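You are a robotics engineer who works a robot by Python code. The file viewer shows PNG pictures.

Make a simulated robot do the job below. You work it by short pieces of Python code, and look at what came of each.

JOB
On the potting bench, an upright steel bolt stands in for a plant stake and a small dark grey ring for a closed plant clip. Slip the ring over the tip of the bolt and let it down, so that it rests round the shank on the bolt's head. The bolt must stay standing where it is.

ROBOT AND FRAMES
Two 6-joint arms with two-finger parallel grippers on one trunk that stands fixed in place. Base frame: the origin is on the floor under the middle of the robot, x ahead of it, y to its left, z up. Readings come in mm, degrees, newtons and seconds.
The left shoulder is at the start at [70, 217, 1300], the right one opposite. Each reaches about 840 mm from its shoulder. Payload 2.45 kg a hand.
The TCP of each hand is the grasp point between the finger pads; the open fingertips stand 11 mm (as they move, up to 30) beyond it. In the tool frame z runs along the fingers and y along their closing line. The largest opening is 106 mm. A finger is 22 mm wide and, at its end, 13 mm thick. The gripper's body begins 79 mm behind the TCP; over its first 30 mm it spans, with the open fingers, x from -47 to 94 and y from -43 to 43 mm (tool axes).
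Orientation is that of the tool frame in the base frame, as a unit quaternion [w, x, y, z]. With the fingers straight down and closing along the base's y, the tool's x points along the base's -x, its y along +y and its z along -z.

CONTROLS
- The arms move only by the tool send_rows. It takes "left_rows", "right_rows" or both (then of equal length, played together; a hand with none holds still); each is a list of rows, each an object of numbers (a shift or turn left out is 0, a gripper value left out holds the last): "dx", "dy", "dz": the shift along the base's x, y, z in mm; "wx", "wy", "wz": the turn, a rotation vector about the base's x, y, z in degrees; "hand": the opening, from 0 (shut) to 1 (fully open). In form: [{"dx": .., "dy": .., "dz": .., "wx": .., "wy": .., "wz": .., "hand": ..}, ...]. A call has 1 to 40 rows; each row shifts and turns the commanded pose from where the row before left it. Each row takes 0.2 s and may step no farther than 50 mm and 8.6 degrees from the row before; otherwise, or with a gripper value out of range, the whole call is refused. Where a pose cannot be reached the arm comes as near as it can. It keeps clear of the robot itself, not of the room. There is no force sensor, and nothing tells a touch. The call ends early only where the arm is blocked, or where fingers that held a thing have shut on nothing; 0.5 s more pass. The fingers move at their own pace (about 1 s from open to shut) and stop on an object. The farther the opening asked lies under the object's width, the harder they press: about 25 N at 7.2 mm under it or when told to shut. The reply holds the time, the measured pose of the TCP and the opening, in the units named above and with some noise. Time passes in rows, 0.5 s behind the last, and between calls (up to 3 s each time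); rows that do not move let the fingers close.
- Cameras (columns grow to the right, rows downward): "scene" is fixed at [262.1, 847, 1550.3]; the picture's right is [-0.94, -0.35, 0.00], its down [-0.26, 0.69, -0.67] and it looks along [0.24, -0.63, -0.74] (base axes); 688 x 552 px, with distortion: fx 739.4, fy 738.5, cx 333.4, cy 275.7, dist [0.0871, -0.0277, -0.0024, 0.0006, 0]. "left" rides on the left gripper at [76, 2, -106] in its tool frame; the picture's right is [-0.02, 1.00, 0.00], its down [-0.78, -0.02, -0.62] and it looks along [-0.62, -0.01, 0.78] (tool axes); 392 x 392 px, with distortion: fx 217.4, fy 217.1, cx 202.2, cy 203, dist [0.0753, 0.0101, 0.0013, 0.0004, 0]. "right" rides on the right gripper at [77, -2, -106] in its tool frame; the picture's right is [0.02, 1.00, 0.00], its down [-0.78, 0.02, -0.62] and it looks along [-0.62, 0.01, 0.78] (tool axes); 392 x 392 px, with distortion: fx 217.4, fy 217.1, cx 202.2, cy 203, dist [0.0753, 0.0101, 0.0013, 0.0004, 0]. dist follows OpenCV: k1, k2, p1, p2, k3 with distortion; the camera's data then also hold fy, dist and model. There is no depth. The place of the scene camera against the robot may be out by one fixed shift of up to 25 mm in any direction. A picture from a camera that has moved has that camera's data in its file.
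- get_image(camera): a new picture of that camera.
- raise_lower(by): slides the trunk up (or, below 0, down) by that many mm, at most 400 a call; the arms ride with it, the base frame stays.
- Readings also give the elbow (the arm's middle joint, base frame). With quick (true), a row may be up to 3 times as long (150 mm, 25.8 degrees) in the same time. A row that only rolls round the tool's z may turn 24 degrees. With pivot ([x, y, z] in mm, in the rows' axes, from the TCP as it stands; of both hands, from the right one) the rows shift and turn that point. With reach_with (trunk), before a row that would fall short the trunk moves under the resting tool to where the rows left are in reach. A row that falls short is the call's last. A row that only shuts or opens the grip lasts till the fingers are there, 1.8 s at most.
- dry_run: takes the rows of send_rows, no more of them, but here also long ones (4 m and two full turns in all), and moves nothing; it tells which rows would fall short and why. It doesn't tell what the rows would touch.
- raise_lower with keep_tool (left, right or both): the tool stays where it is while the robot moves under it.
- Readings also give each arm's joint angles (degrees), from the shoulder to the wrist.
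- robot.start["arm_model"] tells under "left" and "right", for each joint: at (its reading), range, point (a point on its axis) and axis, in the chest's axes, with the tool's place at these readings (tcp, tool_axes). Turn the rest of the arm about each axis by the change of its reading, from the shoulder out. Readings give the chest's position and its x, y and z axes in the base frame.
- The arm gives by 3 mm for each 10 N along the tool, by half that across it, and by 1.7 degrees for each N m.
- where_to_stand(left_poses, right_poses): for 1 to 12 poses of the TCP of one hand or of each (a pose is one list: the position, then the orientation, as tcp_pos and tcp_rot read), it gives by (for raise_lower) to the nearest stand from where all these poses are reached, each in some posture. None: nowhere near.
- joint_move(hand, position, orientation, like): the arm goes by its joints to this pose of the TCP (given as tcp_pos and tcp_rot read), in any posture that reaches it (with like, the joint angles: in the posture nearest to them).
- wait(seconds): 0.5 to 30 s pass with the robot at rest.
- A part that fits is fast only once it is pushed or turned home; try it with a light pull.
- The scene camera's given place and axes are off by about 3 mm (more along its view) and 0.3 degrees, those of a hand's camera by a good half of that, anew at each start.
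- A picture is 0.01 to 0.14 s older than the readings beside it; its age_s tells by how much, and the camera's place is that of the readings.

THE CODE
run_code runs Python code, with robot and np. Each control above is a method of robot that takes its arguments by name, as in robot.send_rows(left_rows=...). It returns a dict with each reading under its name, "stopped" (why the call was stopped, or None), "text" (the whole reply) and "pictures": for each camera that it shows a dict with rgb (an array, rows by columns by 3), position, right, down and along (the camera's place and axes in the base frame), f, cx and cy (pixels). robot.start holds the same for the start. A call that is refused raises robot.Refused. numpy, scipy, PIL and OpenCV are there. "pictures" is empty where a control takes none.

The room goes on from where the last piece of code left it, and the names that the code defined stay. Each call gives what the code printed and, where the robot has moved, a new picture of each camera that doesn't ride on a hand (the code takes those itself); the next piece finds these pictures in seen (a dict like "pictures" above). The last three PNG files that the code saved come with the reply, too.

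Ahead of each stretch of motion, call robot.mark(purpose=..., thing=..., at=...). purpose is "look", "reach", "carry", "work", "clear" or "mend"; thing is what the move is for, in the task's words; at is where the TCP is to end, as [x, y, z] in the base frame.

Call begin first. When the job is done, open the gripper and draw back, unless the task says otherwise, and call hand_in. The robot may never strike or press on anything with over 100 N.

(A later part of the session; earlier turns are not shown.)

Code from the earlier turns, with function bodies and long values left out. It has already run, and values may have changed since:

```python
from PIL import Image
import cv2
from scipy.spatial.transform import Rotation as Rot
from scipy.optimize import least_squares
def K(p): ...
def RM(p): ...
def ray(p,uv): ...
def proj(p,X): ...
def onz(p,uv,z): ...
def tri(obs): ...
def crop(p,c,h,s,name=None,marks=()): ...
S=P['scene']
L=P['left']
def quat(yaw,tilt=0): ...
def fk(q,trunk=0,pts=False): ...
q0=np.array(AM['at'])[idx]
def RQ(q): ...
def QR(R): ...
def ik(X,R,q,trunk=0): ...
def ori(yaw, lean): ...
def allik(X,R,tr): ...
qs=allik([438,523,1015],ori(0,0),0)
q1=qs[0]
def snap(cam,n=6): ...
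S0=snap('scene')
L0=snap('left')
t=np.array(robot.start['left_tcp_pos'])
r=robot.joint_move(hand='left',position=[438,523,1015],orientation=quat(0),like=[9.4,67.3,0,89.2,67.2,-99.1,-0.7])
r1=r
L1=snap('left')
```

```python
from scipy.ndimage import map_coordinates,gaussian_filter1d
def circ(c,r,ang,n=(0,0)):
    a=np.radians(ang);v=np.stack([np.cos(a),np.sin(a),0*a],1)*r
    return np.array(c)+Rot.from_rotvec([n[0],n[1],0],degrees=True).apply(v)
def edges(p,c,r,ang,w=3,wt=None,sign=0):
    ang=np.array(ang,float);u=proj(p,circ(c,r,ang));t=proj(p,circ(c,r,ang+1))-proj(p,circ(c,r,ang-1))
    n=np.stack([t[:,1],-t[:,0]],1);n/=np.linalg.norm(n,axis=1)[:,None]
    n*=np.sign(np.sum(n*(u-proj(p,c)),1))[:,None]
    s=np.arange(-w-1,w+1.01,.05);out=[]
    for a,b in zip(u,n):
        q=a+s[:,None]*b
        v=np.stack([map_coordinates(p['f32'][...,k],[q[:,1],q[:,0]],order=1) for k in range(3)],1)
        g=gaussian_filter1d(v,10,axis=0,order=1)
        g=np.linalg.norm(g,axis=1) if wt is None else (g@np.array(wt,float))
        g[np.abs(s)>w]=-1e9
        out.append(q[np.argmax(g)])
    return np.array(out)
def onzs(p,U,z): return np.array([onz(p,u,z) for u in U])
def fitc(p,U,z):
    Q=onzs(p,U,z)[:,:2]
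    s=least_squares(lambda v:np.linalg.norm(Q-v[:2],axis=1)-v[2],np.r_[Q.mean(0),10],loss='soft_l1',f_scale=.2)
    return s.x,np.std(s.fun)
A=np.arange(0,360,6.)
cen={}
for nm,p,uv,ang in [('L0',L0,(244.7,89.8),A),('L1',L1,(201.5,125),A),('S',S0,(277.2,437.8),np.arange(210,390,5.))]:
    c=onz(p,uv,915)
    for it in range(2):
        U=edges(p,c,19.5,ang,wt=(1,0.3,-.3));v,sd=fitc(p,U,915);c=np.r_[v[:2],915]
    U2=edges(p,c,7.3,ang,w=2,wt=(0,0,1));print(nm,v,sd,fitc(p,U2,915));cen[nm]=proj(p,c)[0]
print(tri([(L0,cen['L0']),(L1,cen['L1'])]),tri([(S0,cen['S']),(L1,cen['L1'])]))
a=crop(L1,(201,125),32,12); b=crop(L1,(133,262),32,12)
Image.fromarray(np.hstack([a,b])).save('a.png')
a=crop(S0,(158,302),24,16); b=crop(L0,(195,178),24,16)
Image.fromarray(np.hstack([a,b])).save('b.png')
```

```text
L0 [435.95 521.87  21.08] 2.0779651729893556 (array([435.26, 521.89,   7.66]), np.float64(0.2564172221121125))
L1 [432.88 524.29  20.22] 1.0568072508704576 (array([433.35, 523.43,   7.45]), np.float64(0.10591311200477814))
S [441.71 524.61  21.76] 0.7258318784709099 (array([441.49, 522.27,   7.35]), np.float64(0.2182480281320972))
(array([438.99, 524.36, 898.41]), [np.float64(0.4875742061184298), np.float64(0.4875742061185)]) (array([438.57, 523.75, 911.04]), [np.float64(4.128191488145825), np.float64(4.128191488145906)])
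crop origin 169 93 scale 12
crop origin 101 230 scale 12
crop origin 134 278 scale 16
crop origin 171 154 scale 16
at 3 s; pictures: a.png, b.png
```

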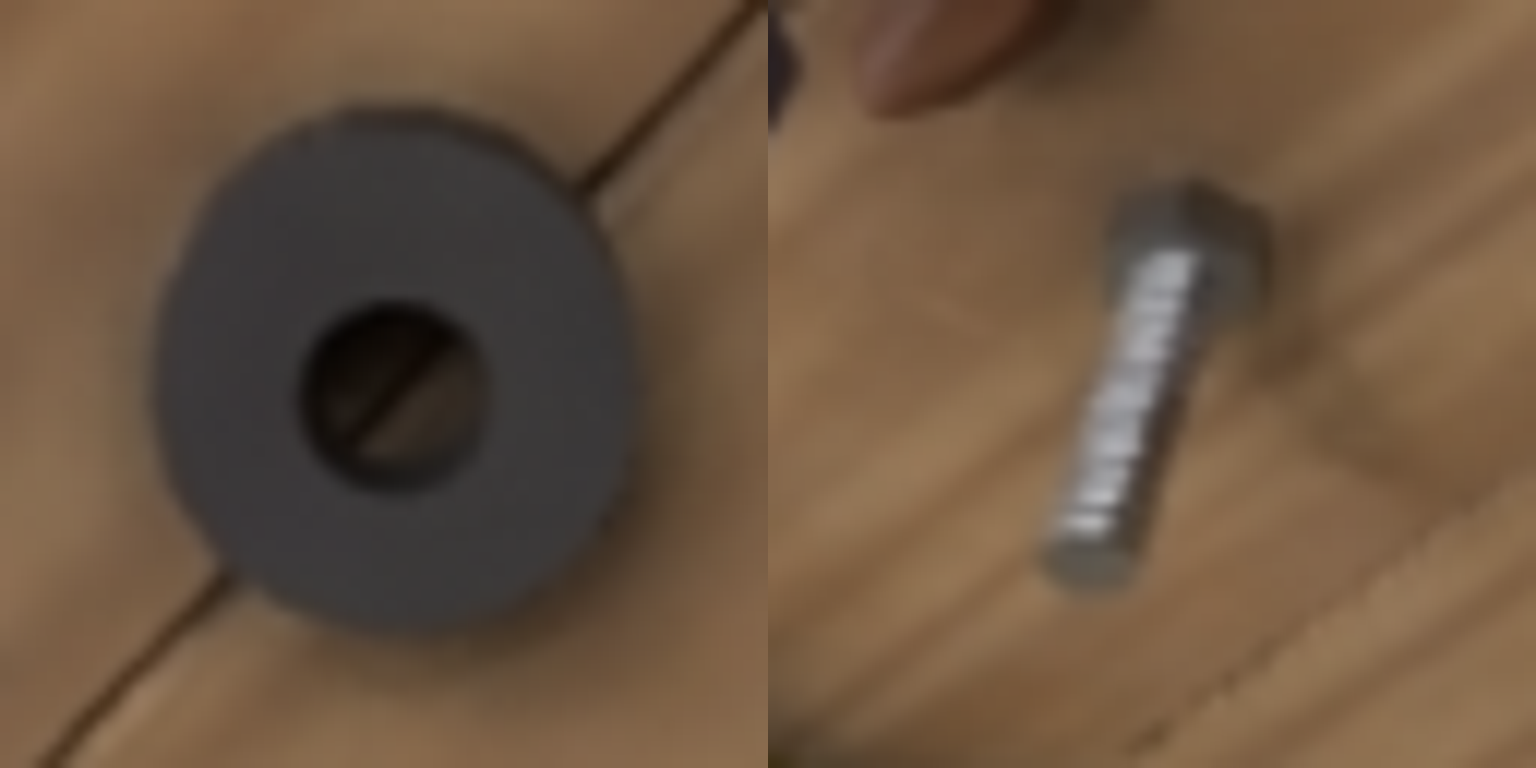

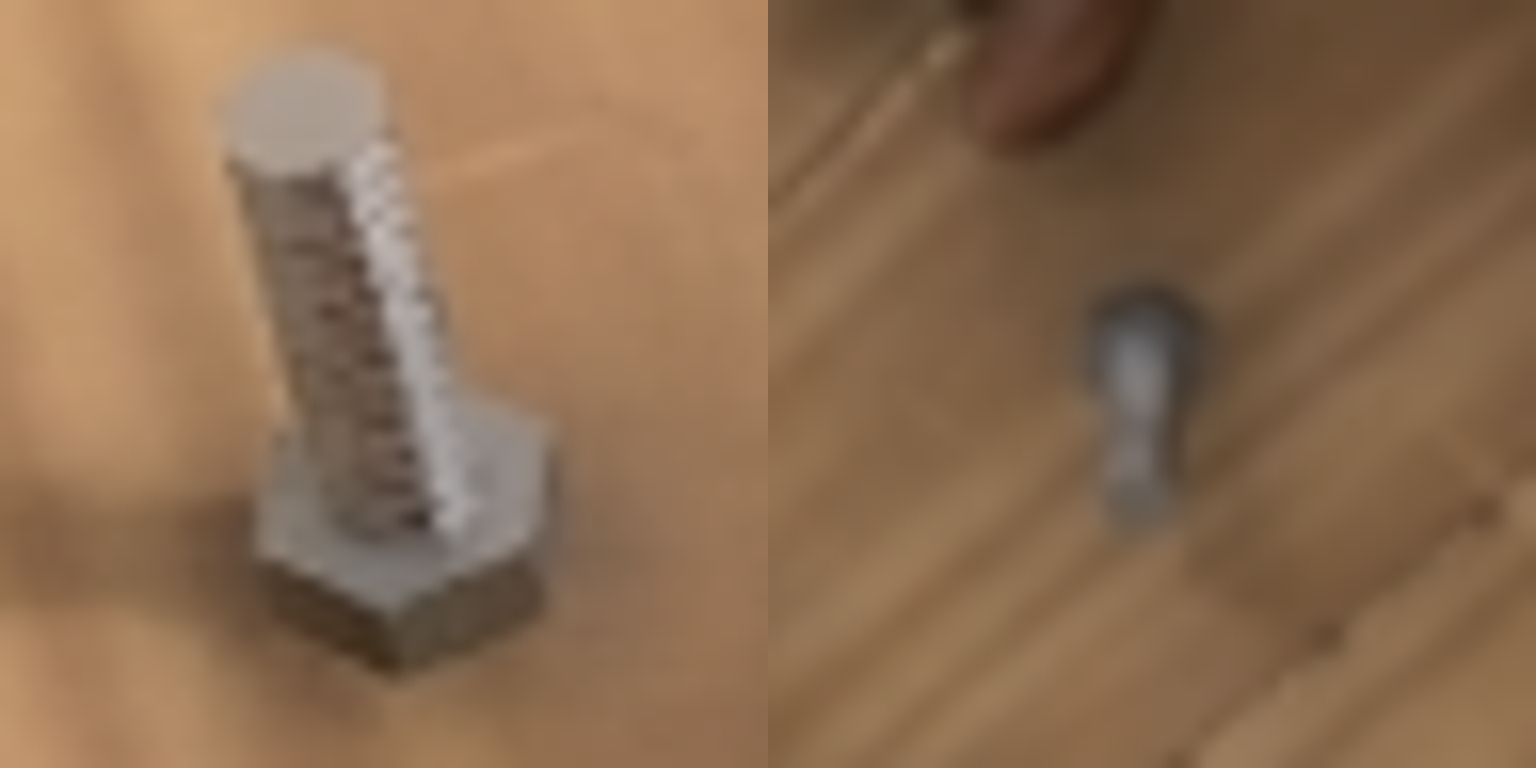

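```python
cmd=np.array([438,523,1015.])
def go(X,n,hand=None,w=(0,0,0),ease=True):
    global cmd
    X=np.array(X,float);s=np.linspace(0,1,n+1)
    if ease: s=.5*s+.5*(3*s*s-2*s**3)
    rows=[]
    for k,d in enumerate(np.diff(s)):
        v=(X-cmd)*d;ww=np.array(w)*d
        row=dict(dx=float(v[0]),dy=float(v[1]),dz=float(v[2]),wx=float(ww[0]),wy=float(ww[1]),wz=float(ww[2]))
        if hand is not None: row['hand']=hand
        rows.append(row)
    r=robot.send_rows(left_rows=rows);cmd=X
    show(r);return r
def show(r): print(r['t'],r['stopped'],r['left_tcp_pos'],r['left_tcp_rot'],r['left_finger_gap'],r['left_joint angles'],r['chest position'])
robot.mark(purpose='reach',thing='ring',at=[436.5,523,925])
r2=go([436.5,522.7,957],5,hand=54/106)
L2=snap('left');S2=snap('scene')
print(L2['position'],L2['along'],r2['pictures'].keys())
Image.fromarray(L2['rgb']).resize((1176,1176),Image.BICUBIC).save('left.png')
a=crop(S2,(270,415),64,8,'a.png')
```

```text
5.2 None [438.0, 522.0, 958.5] [-0.002, 0.001, 1.0, -0.002] 54.0 [5.7, 62.7, 0.0, 87.2, 62.6, -94.4, -2.7] [3.2, 2.2, 1299.2]
[ 362.3  524.3 1065.3] [ 0.62 -0.02 -0.79] dict_keys([])
crop origin 206 351 scale 8
at 5 s; pictures: scene, left.png, a.png
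```

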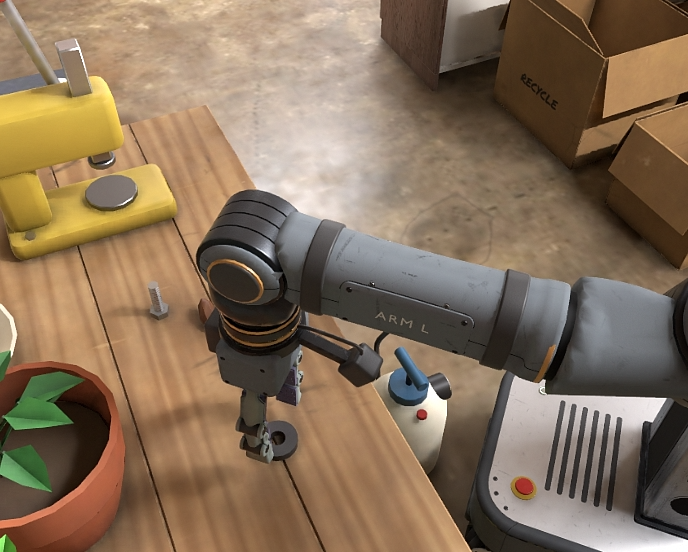

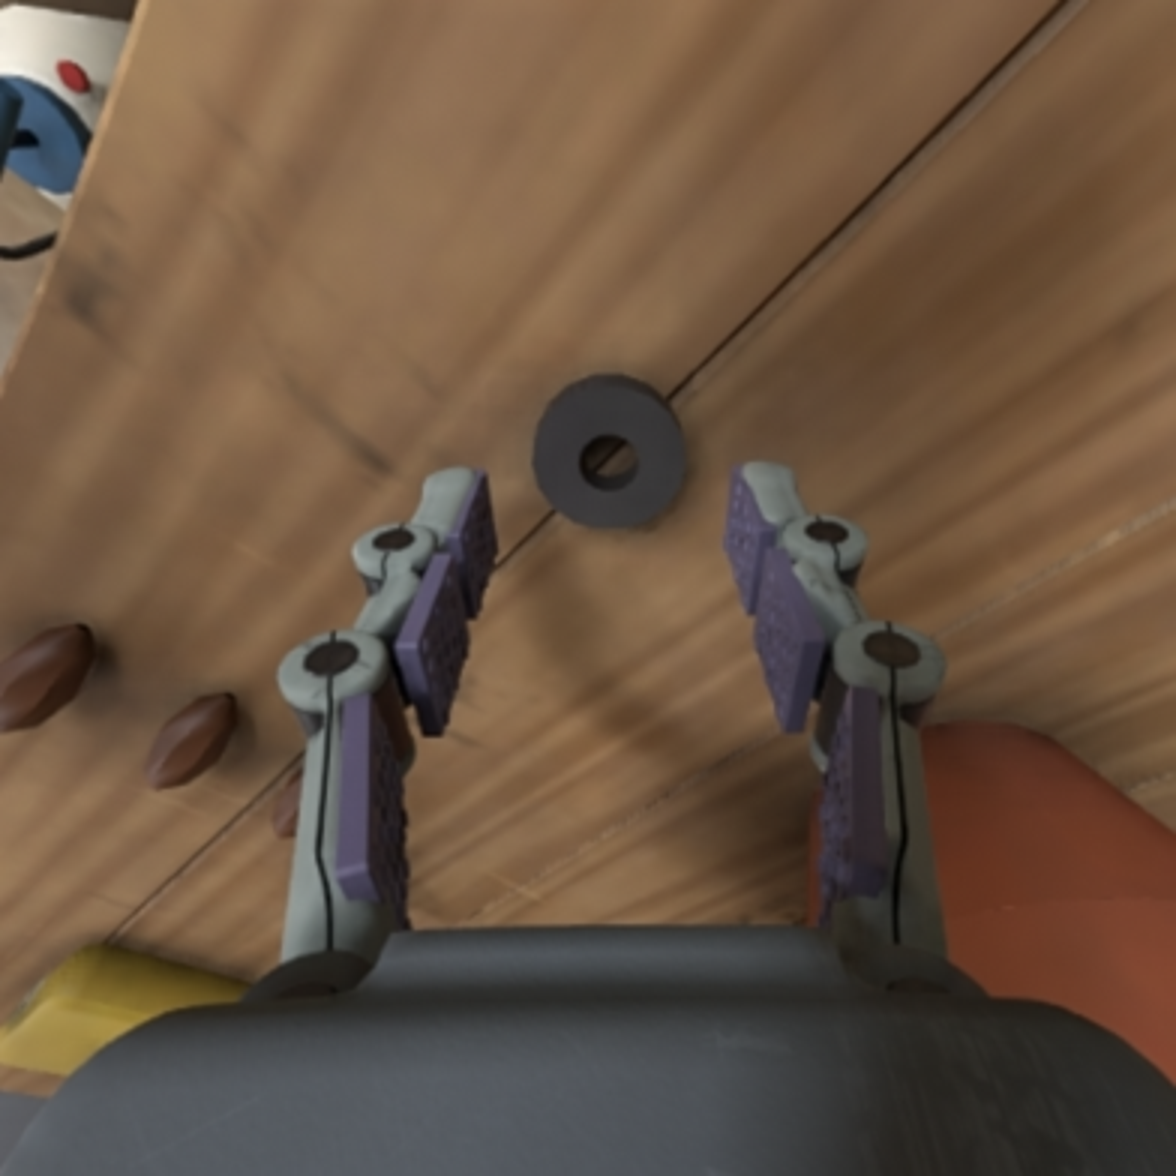

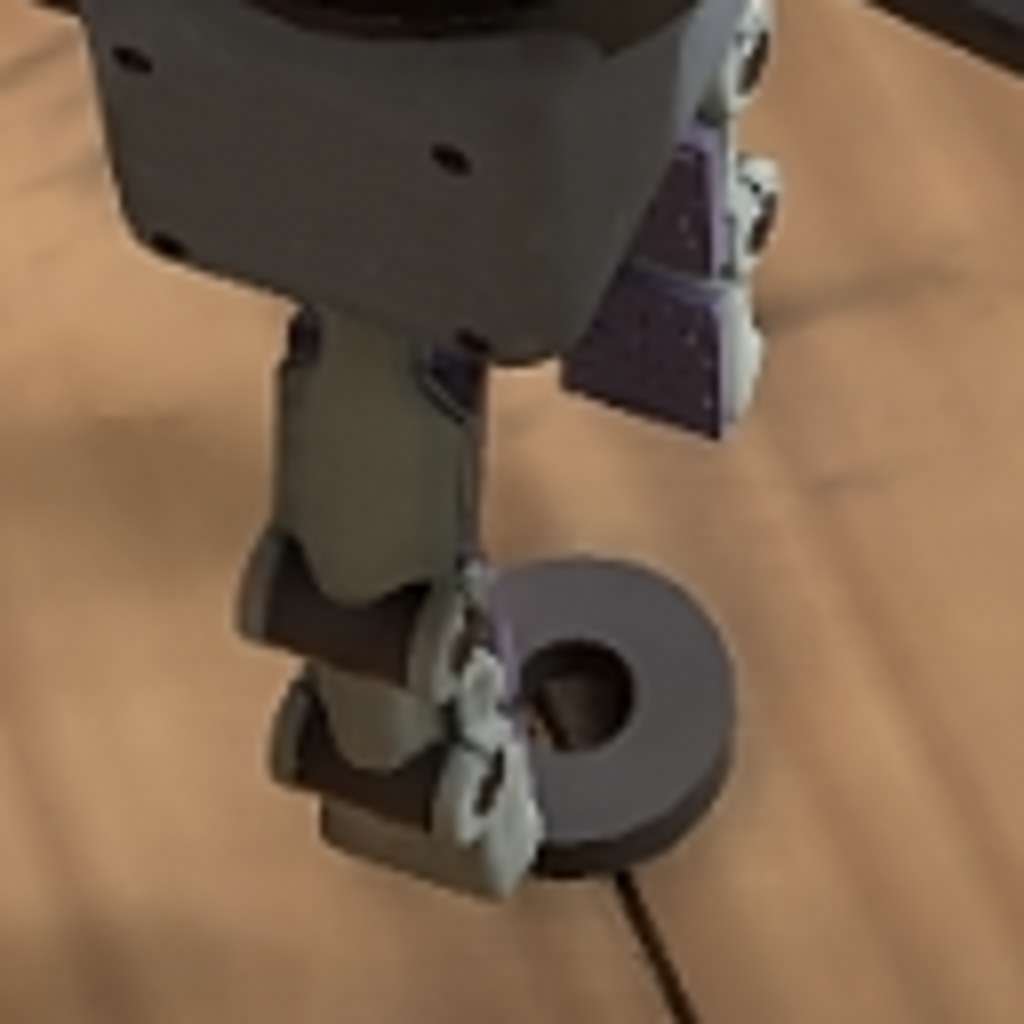

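```python
def drawpts(p,c,h,s,U): return crop(p,c,h,s,None,U)
E={}
ims=[]
for nm,p,uv,ang in [('L0',L0,(244.7,89.8),np.r_[np.arange(60,100,5.),np.arange(250,330,5.)]),('L1',L1,(201.3,125.5),np.arange(-95,100,5.)),('L2',L2,(202.4,153.5),np.arange(-95,100,5.)),('S',S0,(277.2,437.5),np.arange(205,390,5.))]:
    c=onz(p,uv,907)
    for it in range(2):
        U2=edges(p,c,7.6,A,w=1.5,wt=(-.3,0,1));v2,sd2=fitc(p,U2,907);c=np.r_[v2[:2],907]
    U=edges(p,c,20,ang,w=2,wt=(1,0,-1));v,sd=fitc(p,U,907)
    E[nm]=(U,U2);print(nm,v,sd,v2,sd2);cen[nm]=proj(p,c)[0]
    ims.append(drawpts(p,uv,32,10,np.r_[U,U2]))
Image.fromarray(np.vstack([np.hstack(ims[:2]),np.hstack(ims[2:])])).save('a.png')
print(tri([(L2,cen['L2']),(L1,cen['L1'])]),tri([(L2,cen['L2']),(L1,cen['L1']),(L0,cen['L0'])]))
a=crop(L2,(158,175),32,12); b=crop(L2,(248,175),32,12)
Image.fromarray(np.hstack([a,b])).save('b.png')
a=crop(L1,(110,195),32,12); b=crop(L1,(298,195),32,12)
Image.fromarray(np.hstack([a,b])).save('c.png')
def ortho(p,z,xr,yr,res=1.):
    xs=np.arange(*xr,res);ys=np.arange(*yr,res);X,Y=np.meshgrid(xs,ys,indexing='ij')
    u=proj(p,np.c_[X.ravel(),Y.ravel(),np.full(X.size,z)]).astype(np.float32).reshape(*X.shape,2)
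    return cv2.remap(p['f32'],u[...,0],u[...,1],cv2.INTER_LINEAR)
def hp(a):
    g=np.log(a[...,0]+10);return cv2.GaussianBlur(g,(0,0),1.5)-cv2.GaussianBlur(g,(0,0),6)
for xr,yr in [((365,410),(440,620)),((410,440),(400,480)),((365,430),(580,680))]:
  for pa,pb in [(L1,L2),(L0,L2)]:
    zs=np.arange(885,915,.5);sc=[np.corrcoef(hp(ortho(pa,z,xr,yr)).ravel(),hp(ortho(pb,z,xr,yr)).ravel())[0,1] for z in zs]
    print(xr,yr,zs[np.argmax(sc)],max(sc))
```

```text
L0 [435.43 523.07  20.28] 0.269814822451723 [436.85 523.24   7.7 ] 0.26656860361264323
crop origin 213 58 scale 10
L1 [436.23 523.39  19.95] 0.13192251006195468 [436.1  523.29   7.72] 0.11049555568298583
crop origin 169 94 scale 10
L2 [437.95 522.4   20.15] 0.135044788829117 [438.06 522.28   7.86] 0.0955118936526976
crop origin 170 122 scale 10
S [443.51 518.15  19.87] 0.12219457783619322 [443.5  517.86   7.68] 0.35432745468884236
crop origin 245 406 scale 10
(array([431.17, 522.99, 921.35]), [np.float64(0.5348941871157975), np.float64(0.5348941871155108)]) (array([435.85, 522.78, 910.35]), [np.float64(0.7118291747343353), np.float64(1.0232017829616729), np.float64(0.33338779404970353)])
crop origin 126 143 scale 12
crop origin 216 143 scale 12
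crop origin 78 163 scale 12
crop origin 266 163 scale 12
(365, 410) (440, 620) 908.0 0.9743093469469918
(365, 410) (440, 620) 902.5 0.9175483558653482
(410, 440) (400, 480) 911.0 0.9801474407377814
(410, 440) (400, 480) 901.0 0.9216775307214314
(365, 430) (580, 680) 891.5 0.011936019946085417
(365, 430) (580, 680) 895.5 0.06525357824240625
at 5 s; pictures: a.png, b.png, c.png
```

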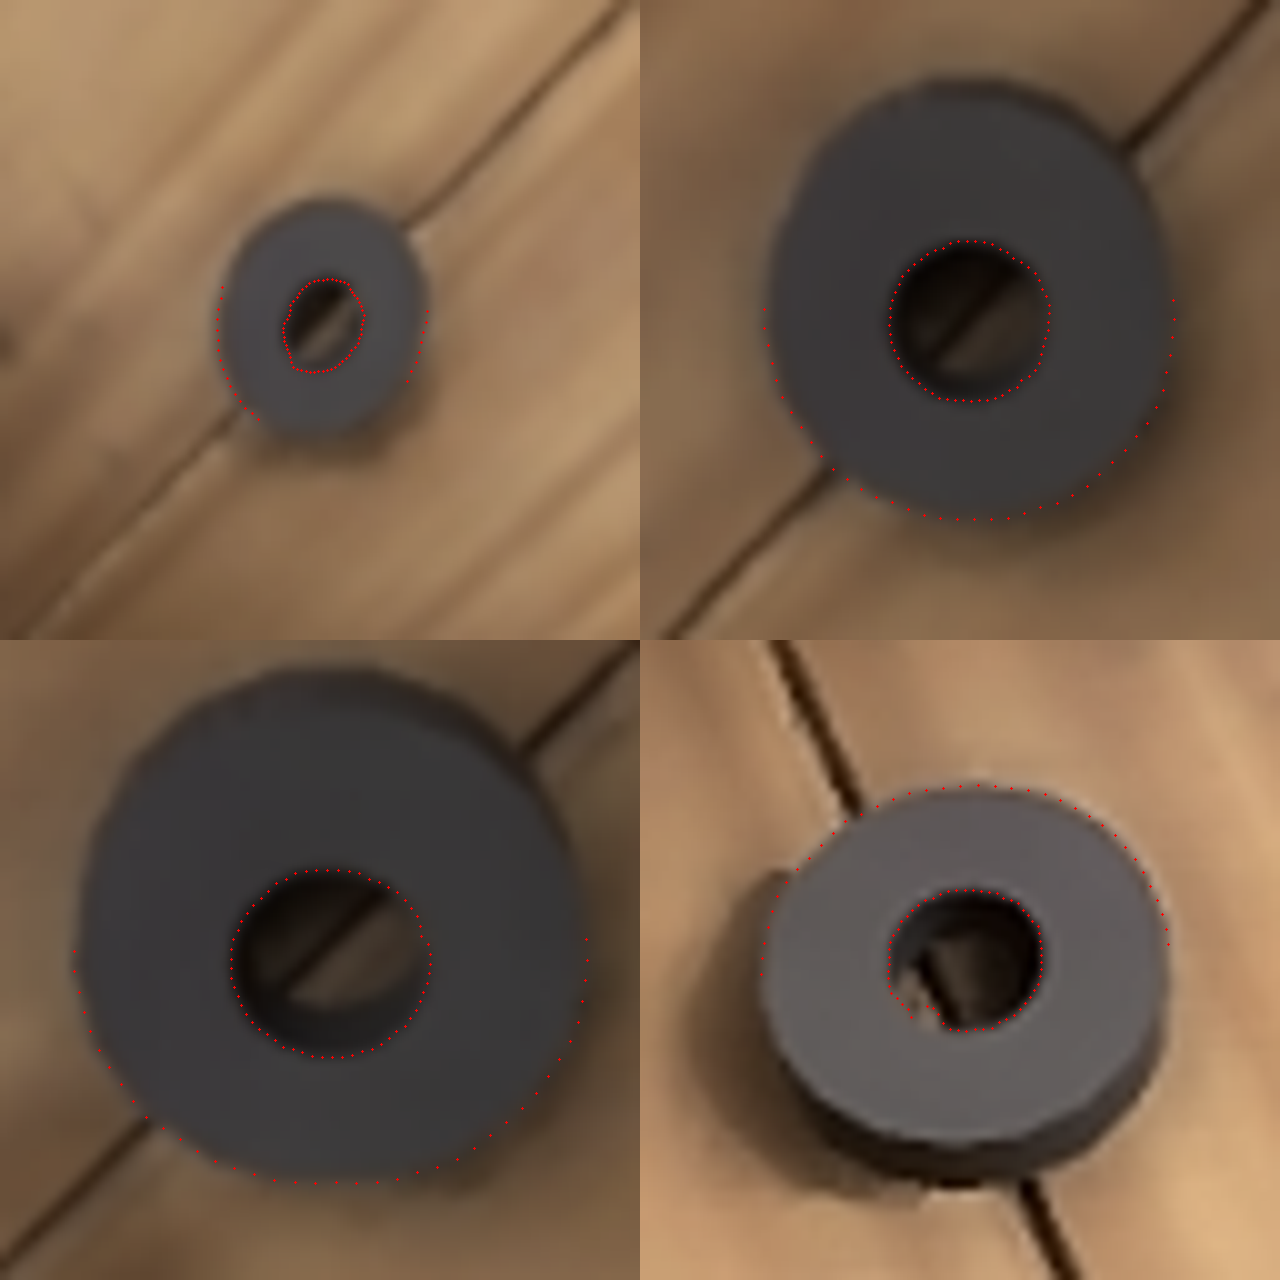

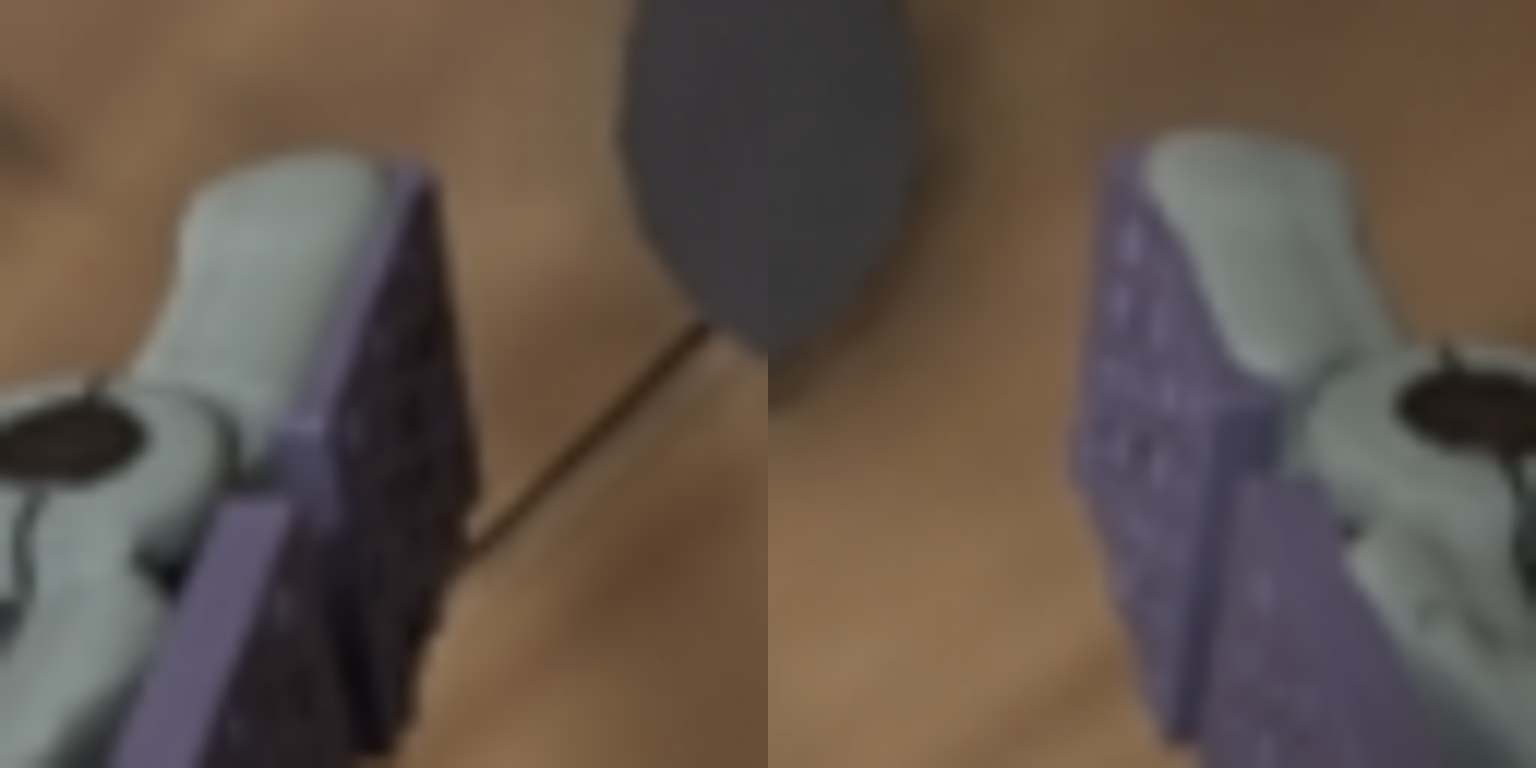

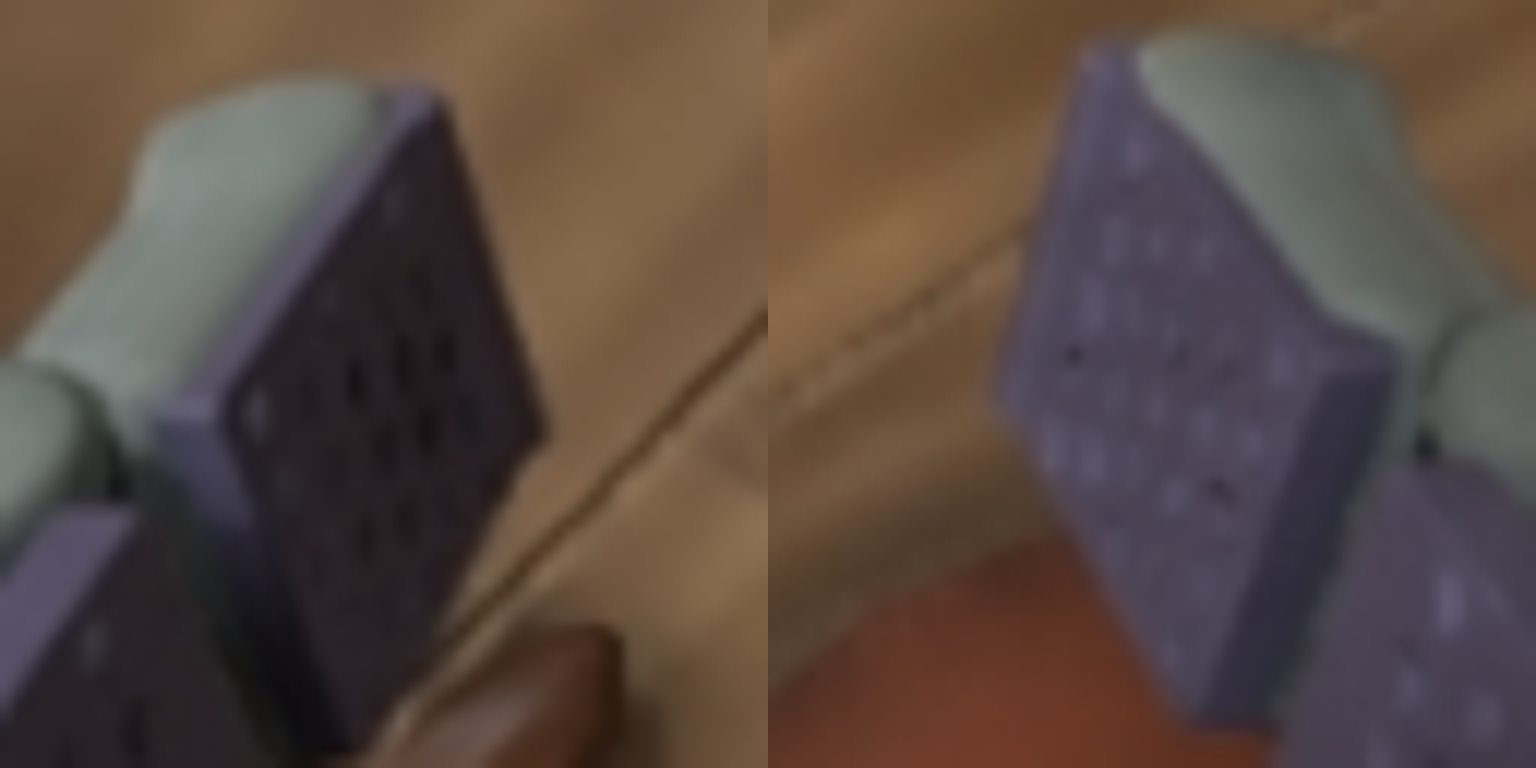

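```python
def pair(p,a,b,gap,R):
    o,d1=ray(p,a);_,d2=ray(p,b);y=R.apply([0,1,0])
    s=np.linalg.lstsq(np.c_[-d1,d2],gap*y,rcond=None)[0];return o+(d1*s[0]+d2*s[1])/2
R2=RQ(r2['left_tcp_rot']);R1=RQ(r1['left_tcp_rot'])
for a,b in [((161.8,156.3),(243.7,154.6)),((165.7,183.8),(240.5,181.7))]:
    X=pair(L2,a,b,54,R2);print('54',X,R2.inv().apply(X-r2['left_tcp_pos']))
f=lambda x0,y0,x,y,s=12:(x0+x/s-.5,y0+y/s-.5)
for a,b in [(f(78,163,440,88),f(266,163,1085-768,45)),(f(78,163,550,435),f(266,163,996-768,405))]:
    X=pair(L1,a,b,106,R1);print('106',X,R1.inv().apply(X-r1['left_tcp_pos']))
print(R1.inv().apply(L1['position']-r1['left_tcp_pos']),R2.inv().apply(L2['position']-r2['left_tcp_pos']))
print(R1.inv().apply(L1['along'])*100,R2.inv().apply(L2['along'])*100)
# ring thickness
for nm,p,c,ang in [('S',S0,[443.5,518.15],np.arange(130,185,3.)),('L2',L2,[437.95,522.4],np.arange(160,240,3.))]:
    U=edges(p,c+[898],20,ang,w=2.5,wt=(1,0,0))
    rr=19.87 if nm=='S' else 20.15
    s=least_squares(lambda v:np.linalg.norm(onzs(p,U,v[0])[:,:2]-c,axis=1)-rr,[898]);print(nm,'thick',907-s.x,s.fun.std())
# scene: far pad corners
for uv in [f(206,351,560,386,8),f(206,351,722,441,8)]: 
    print([onz(S2,uv,z) for z in (930,935,940)])
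for uv in [(334.8,42.3),(362.5,48.2)]: print([onz(S0,uv,z) for z in (1259,1264,1269)])
```

```text
54 [426.8  522.64 932.65] [11.09  0.73 25.89]
54 [448.12 522.39 932.68] [-10.22   0.51  25.78]
106 [ 427.56  524.88 1005.18] [10.46  1.06  9.6 ]
106 [ 449.17  525.05 1005.72] [-11.14   1.31   9.1 ]
[  75.6     2.58 -106.46] [  76.13    1.72 -106.5 ]
[-62.02  -1.46  78.43] [-62.18  -1.32  78.31]
S thick [8.86] 0.7067208086662357
L2 thick [8.47] 0.09459982105957701
[array([455.54, 490.84, 930.  ]), array([453.98, 493.71, 935.  ]), array([452.42, 496.58, 940.  ])]
[array([433.86, 491.2 , 930.  ]), array([432.48, 494.07, 935.  ]), array([431.09, 496.94, 940.  ])]
[array([ 435.24,  379.27, 1259.  ]), array([ 432.27,  387.3 , 1264.  ]), array([ 429.29,  395.33, 1269.  ])]
[array([ 413.44,  379.78, 1259.  ]), array([ 410.85,  387.8 , 1264.  ]), array([ 408.25,  395.82, 1269.  ])]
at 5 s; pictures: none, as the robot has not moved
```

```python
def mod(p,v):
    q=dict(p);M=RM(p)@Rot.from_rotvec(v[3:6],degrees=True).as_matrix().T
    q['right'],q['down'],q['along']=M;q['position']=p['position']+v[:3];return q
def proj(p,X):
    X=np.atleast_2d(np.array(X,float)); Xc=(X-p['position'])@RM(p).T
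    x=Xc[:,0]/Xc[:,2];y=Xc[:,1]/Xc[:,2];k1,k2,p1,p2,k3=p['dist'];r2=x*x+y*y;d=1+k1*r2+k2*r2*r2
    return np.c_[p['f']*(x*d+2*p1*x*y+p2*(r2+2*x*x))+p['cx'],p['fy']*(y*d+p1*(r2+2*y*y)+2*p2*x*y)+p['cy']]
def woodmask(p):
    a=cv2.GaussianBlur(p['f32'],(0,0),1.);r,g,b=a[...,0],a[...,1]+1e-3,a[...,2]+1e-3
    m=((r/g>1.15)&(r/g<1.55)&(g/b>1.15)&(g/b<1.65)&(r>50)).astype(np.uint8)
    m=cv2.morphologyEx(m,cv2.MORPH_OPEN,np.ones((5,5),np.uint8))
    m=cv2.morphologyEx(m,cv2.MORPH_CLOSE,np.ones((5,5),np.uint8))
    m[:2]=0;m[-2:]=0;m[:,:2]=0;m[:,-2:]=0
    for X,rr in [((437,523,905),28),((632,416,905),18),((632,416,925),12),((632,416,945),12),((573,408,910),27),((539,378,910),27),((507,346,910),27)]:
        d=np.random.default_rng(1).normal(size=(60,3));d/=np.linalg.norm(d,axis=1)[:,None]
        Q=np.array(X)+rr*d
        if ((Q-p['position'])@RM(p)[2]).min()>40:
            cv2.fillConvexPoly(m,cv2.convexHull(np.clip(proj(p,Q),-3000,3000).astype(np.int32)),0)
    return cv2.erode(m,np.ones((5,5),np.uint8)).astype(np.float32)
XR=(300,780);YR=(240,700)
def orth2(p,z):
    xs=np.arange(*XR,1.);ys=np.arange(*YR,1.);X,Y=np.meshgrid(xs,ys,indexing='ij')
    Q=np.c_[X.ravel(),Y.ravel(),np.full(X.size,z)]
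    u=proj(p,Q);u[(Q-p['position'])@RM(p)[2]<40]=-50;u=np.clip(u,-50,2000).astype(np.float32).reshape(*X.shape,2)
    if 'mask' not in p: p['mask']=woodmask(p)
    g=np.log(cv2.remap(p['f32'].mean(2),u[...,0],u[...,1],cv2.INTER_CUBIC).clip(0)+5)
    m=cv2.remap(p['mask'],u[...,0],u[...,1],cv2.INTER_NEAREST)*((X+Y)>825)
    m=m.astype(np.float32)
    B=lambda s:cv2.GaussianBlur(g*m,(0,0),s)/(cv2.GaussianBlur(m,(0,0),s)+1e-6)
    return B(1.5)-B(4),cv2.erode(m,np.ones((7,7),np.uint8))>0
def matches(pa,pb,z,w=24,minc=.75):
    (a,ma),(b,mb)=orth2(pa,z),orth2(pb,z);m=ma&mb
    ga,gb=np.gradient(a),np.gradient(b);out=[]
    for i in range(0,a.shape[0]-w,w*2//3):
        for j in range(0,a.shape[1]-w,w*2//3):
            s=np.s_[i:i+w,j:j+w];k=m[s]
            if k.mean()<.8: continue
            A_,B_=a[s][k],b[s][k];sa,sb=A_.std(),B_.std()
            A_=(A_-A_.mean())/sa;B_=(B_-B_.mean())/sb
            G=np.c_[ga[0][s][k]/sa+gb[0][s][k]/sb,ga[1][s][k]/sa+gb[1][s][k]/sb]/2;G-=G.mean(0)
            d=np.linalg.lstsq(G,A_-B_,rcond=None)[0];res=(A_-B_-G@d).var()
            if 1-res/2<minc: continue
            H=G.T@G/len(G)/(res+.01)*6;ev,V=np.linalg.eigh(H);W=(V*np.sqrt(1/(1/ev+.1**2))).T
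            c=np.array([XR[0]+i+w/2-.5,YR[0]+j+w/2-.5,z])
            out.append((proj(pa,c)[0],proj(pb,c+[d[0],d[1],0])[0],W))
    return out
def nrm(p,U): 
    n=cv2.undistortPointsIter(np.array(U,float).reshape(-1,1,2),K(p),np.array(p['dist'],float),None,None,(3,50,1e-9))[:,0];return np.c_[n,np.ones(len(n))]
def hit(p,N,z):
    d=N@RM(p);return p['position']+d*((z-p['position'][2])/d[:,2])[:,None]
V={'S':S0,'L0':L0,'L1':L1,'L2':L2}
DV={'S':np.array([-7,3,2,0,0,0.]),'L0':np.zeros(6),'L1':np.zeros(6),'L2':np.array([-1.,0,0,0,0,0])}
G=np.array([900,437,523,909,20, 632,416,950, 0,0,0.]) # bench z, ring xyz r, bolt tip xyz, hand cam rot bias
TIP={'S':f(134,278,302,111,16),'L0':f(171,154,1138-768,505,16),'L1':f(101,230,1088-768,567)}
TIPSD={'S':.25,'L0':.5,'L1':.35}
def bundle(pairs,iters=4):
    global G
    names=list(V)
    for n in names:
        if 'mask' not in V[n]: V[n]['mask']=woodmask(V[n])
    for it in range(iters):
        M={}
        for a,b in pairs:
            o=matches(mod(V[a],DV[a]),mod(V[b],DV[b]),G[0])
            if o: M[a,b]=(nrm(V[a],[x[0] for x in o]),nrm(V[b],[x[1] for x in o]),np.array([x[2] for x in o]))
        EN={n:nrm(V[n],E[n][0]) for n in E if n in V}
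        def res(x):
            g=x[:len(G)];dv=dict(zip(names,x[len(G):].reshape(-1,6)));C={n:mod(V[n],dv[n]) for n in names};r=[g[8:11]/.17]
            for n in names:
                r.append(dv[n]/[15,15,15,.3,.3,.3] if n=='S' else (dv[n]-np.r_[0,0,0,g[8:11]])/[.45,.45,.45,.12,.12,.12])
            for (a,b),(Na,Nb,W) in M.items():
                e=np.einsum('nij,nj->ni',W,(hit(C[a],Na,g[0])-hit(C[b],Nb,g[0]))[:,:2]).ravel()
                r.append(e/(1+e*e/4)**.25)
            for n,N in EN.items(): r.append((np.linalg.norm(hit(C[n],N,g[3])[:,:2]-g[1:3],axis=1)-g[4])/(1.5 if n=='L0' else .5))
            for n,uv in TIP.items(): r.append((proj(C[n],g[5:8])[0]-uv)/TIPSD[n])
            return np.concatenate(r)
        s=least_squares(res,np.r_[G,np.concatenate([DV[n] for n in names])],x_scale='jac')
        G=s.x[:len(G)];DV.update(zip(names,s.x[len(G):].reshape(-1,6)))
        print({k:len(v[0]) for k,v in M.items()},round(s.fun.std(),2),G)
    print('sd',np.sqrt(np.diag(np.linalg.inv(s.jac.T@s.jac)))[:len(G)])
    for n in names: print(n,DV[n], proj(mod(V[n],DV[n]),G[5:8])[0]-TIP[n] if n in TIP else '')
PAIRS=[('S','L0'),('S','L1'),('S','L2'),('L0','L1'),('L1','L2'),('L0','L2')]
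bundle(PAIRS,5)
o=[orth2(mod(V[n],DV[n]),G[0]) for n in V]
Image.fromarray(np.hstack([np.clip(128+a*m*1500,0,255).astype(np.uint8) for a,m in o])).save('a.png')
```

```text
{('S', 'L0'): 232, ('S', 'L1'): 169, ('S', 'L2'): 108, ('L0', 'L1'): 260, ('L1', 'L2'): 141, ('L0', 'L2'): 170} 0.51 [900.31 436.03 522.38 909.19  19.87 626.8  416.17 948.57  -0.1    0.     0.03]
{('S', 'L0'): 233, ('S', 'L1'): 168, ('S', 'L2'): 111, ('L0', 'L1'): 257, ('L1', 'L2'): 134, ('L0', 'L2'): 162} 0.48 [900.31 435.95 522.16 909.26  19.85 626.58 415.67 948.48  -0.11   0.01  -0.05]
{('S', 'L0'): 230, ('S', 'L1'): 167, ('S', 'L2'): 112, ('L0', 'L1'): 255, ('L1', 'L2'): 135, ('L0', 'L2'): 165} 0.48 [900.3  435.93 522.15 909.26  19.85 626.53 415.64 948.47  -0.11   0.02  -0.05]
{('S', 'L0'): 230, ('S', 'L1'): 167, ('S', 'L2'): 112, ('L0', 'L1'): 255, ('L1', 'L2'): 135, ('L0', 'L2'): 165} 0.48 [900.31 435.92 522.15 909.27  19.85 626.52 415.64 948.48  -0.11   0.02  -0.05]
{('S', 'L0'): 229, ('S', 'L1'): 167, ('S', 'L2'): 112, ('L0', 'L1'): 255, ('L1', 'L2'): 135, ('L0', 'L2'): 165} 0.48 [900.3  435.92 522.15 909.27  19.85 626.53 415.64 948.47  -0.11   0.02  -0.05]
sd [0.59 0.36 0.39 0.67 0.11 0.92 0.95 0.94 0.07 0.07 0.14]
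S [-7.39  5.53  0.47 -0.14 -0.06 -0.11] [-0.01  0.02]
L0 [ 0.36  0.38 -0.24 -0.12  0.04 -0.01] [ 0.07 -0.02]
L1 [ 0.44 -0.65  0.36 -0.11 -0.02 -0.15] [-0.07  0.02]
L2 [-0.79  0.27 -0.12 -0.17  0.04 -0.03]
at 5 s; pictures: a.png
```

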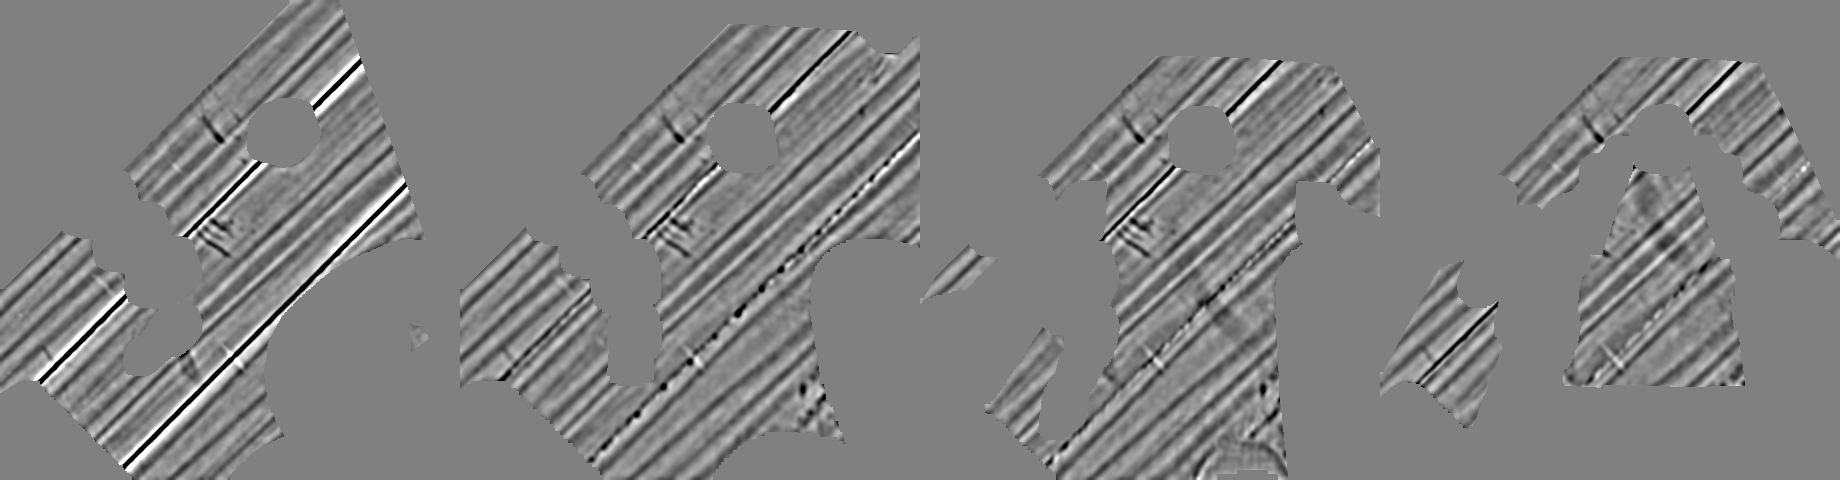

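```python
robot.mark(purpose='reach',thing='ring',at=[435.9,522.5,928.2])
r=go([435.9,522.5,928.2],4)
r3=robot.send_rows(left_rows=[dict(hand=33/106)]);show(r3)
L3=snap('left');S3=snap('scene')
print(L3['position'])
a=crop(L3,(203,180),70,8,'left.png')
a=crop(S3,(275,430),50,8,'a.png')
```

```text
6.3 None [436.5, 520.7, 928.5] [-0.002, 0.001, 1.0, -0.002] 54.0 [5.2, 58.9, 0.0, 84.9, 58.8, -92.6, -4.5] [3.3, 2.2, 1299.2]
7.6 None [436.4, 521.7, 929.9] [0.001, 0.002, 1.0, 0.0] 40.0 [4.7, 59.4, 0.0, 85.4, 59.2, -92.1, -4.3] [3.1, 1.9, 1299.3]
[ 360.  524. 1036.]
crop origin 133 110 scale 8
crop origin 225 380 scale 8
at 8 s; pictures: scene, left.png, a.png
```

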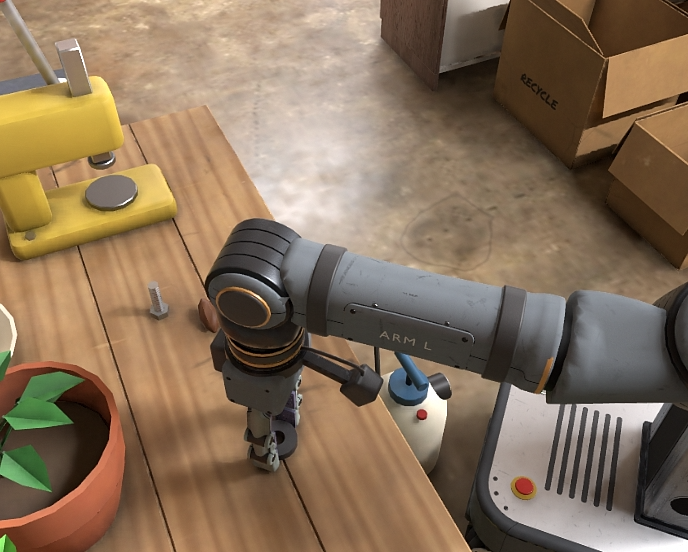

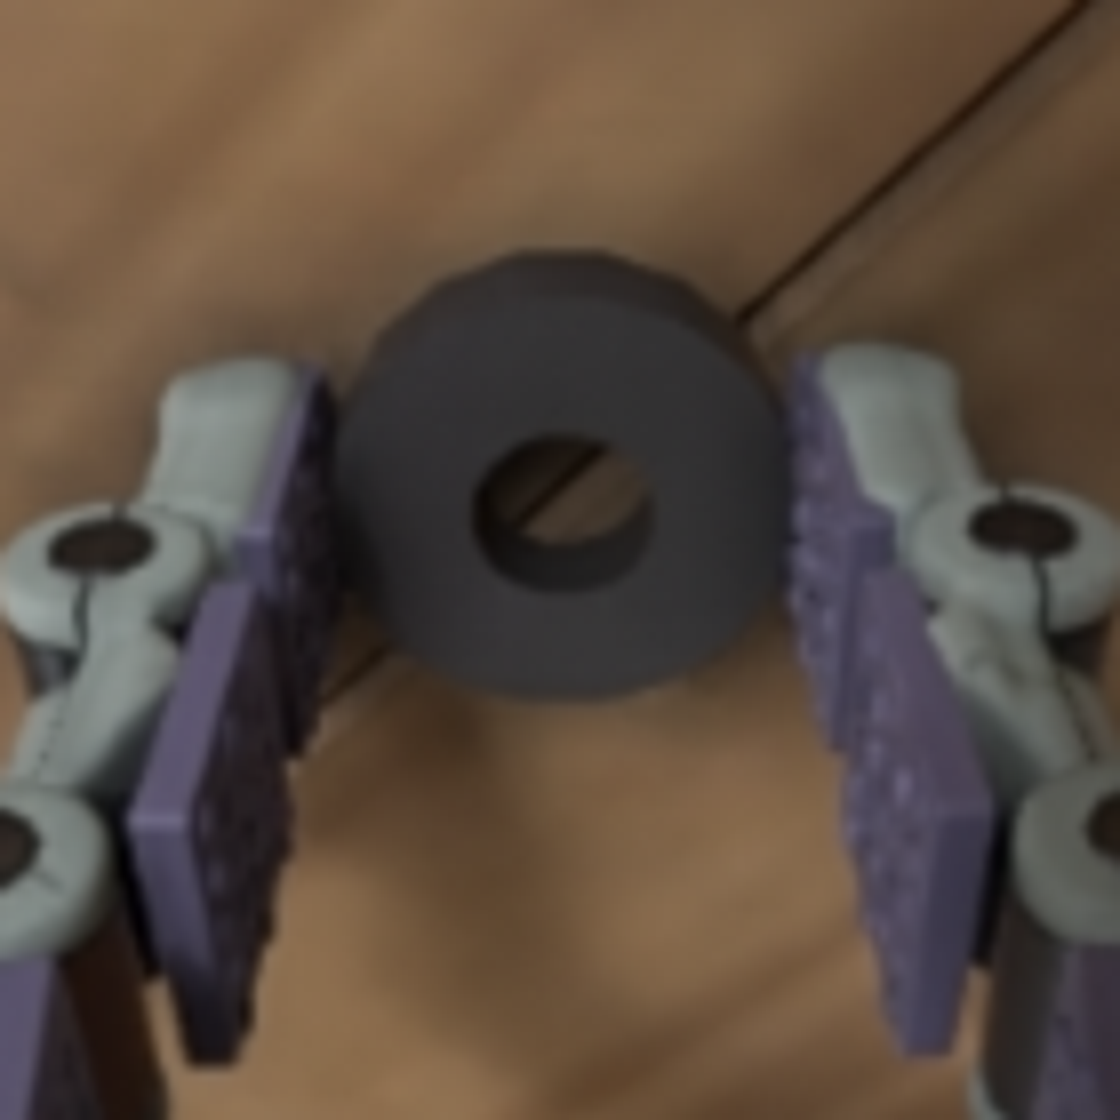

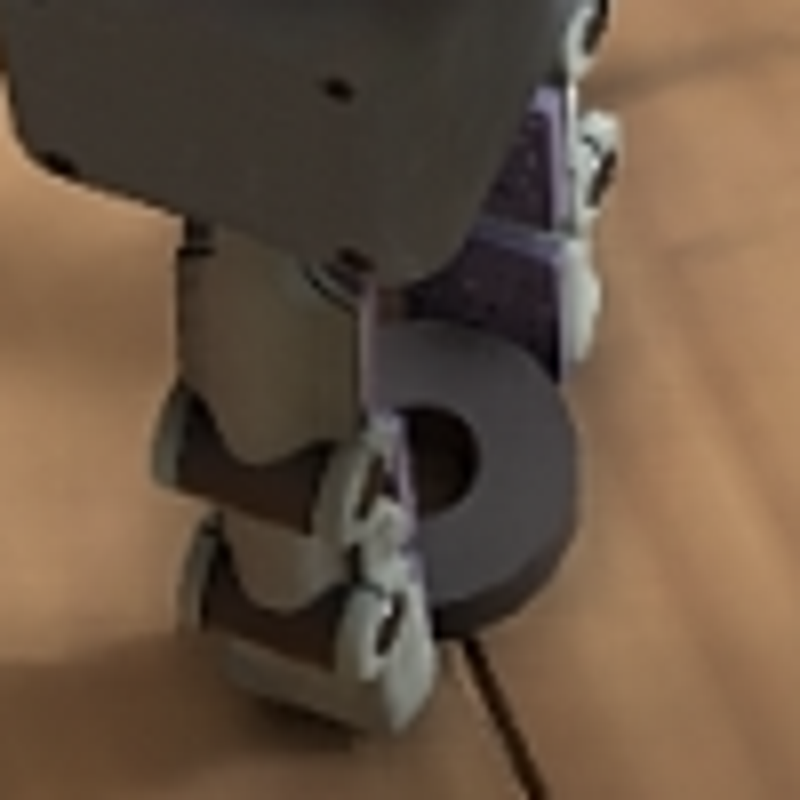

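```python
def bez(Pts,n):
    s=np.linspace(0,1,n+1);s=.5*s+.5*(3*s*s-2*s**3);s=s[:,None];a,b,c,d=[np.array(x,float) for x in Pts]
    W=(1-s)**3*a+3*s*(1-s)**2*b+3*s*s*(1-s)*c+s**3*d
    return [dict(dx=float(v[0]),dy=float(v[1]),dz=float(v[2])) for v in np.diff(W,axis=0)],W
rows,W=bez([cmd,cmd+[0,0,70],[495,485,995],[582,436,990]],12)
d=robot.dry_run(left_rows=rows+[dict(dx=44.5,dy=-20.4,dz=-7),dict(dz=-47),dict(dz=100)]);print(d['text'])
if 'fall short' not in d['text'] or 'no row' in d['text'].lower():
    robot.mark(purpose='carry',thing='ring',at=[626.5,415.6,984])
    r4=robot.send_rows(left_rows=rows);cmd=W[-1];show(r4)
    L4=snap('left');S4=snap('scene');print(L4['position'])
    a=crop(L4,(195,185),70,8,'left.png')
    a=crop(S4,(180,285),64,8,'a.png')
```

```text
every row is in reach
10.6 None [581.6, 436.1, 991.9] [0.001, 0.002, 1.0, 0.0] 40.0 [43.9, 27.7, 0.0, 63.3, 20.9, -109.1, -13.0] [4.3, 0.7, 1298.9]
[ 507.2  437.9 1096.9]
crop origin 125 115 scale 8
crop origin 116 221 scale 8
at 11 s; pictures: scene, left.png, a.png
```

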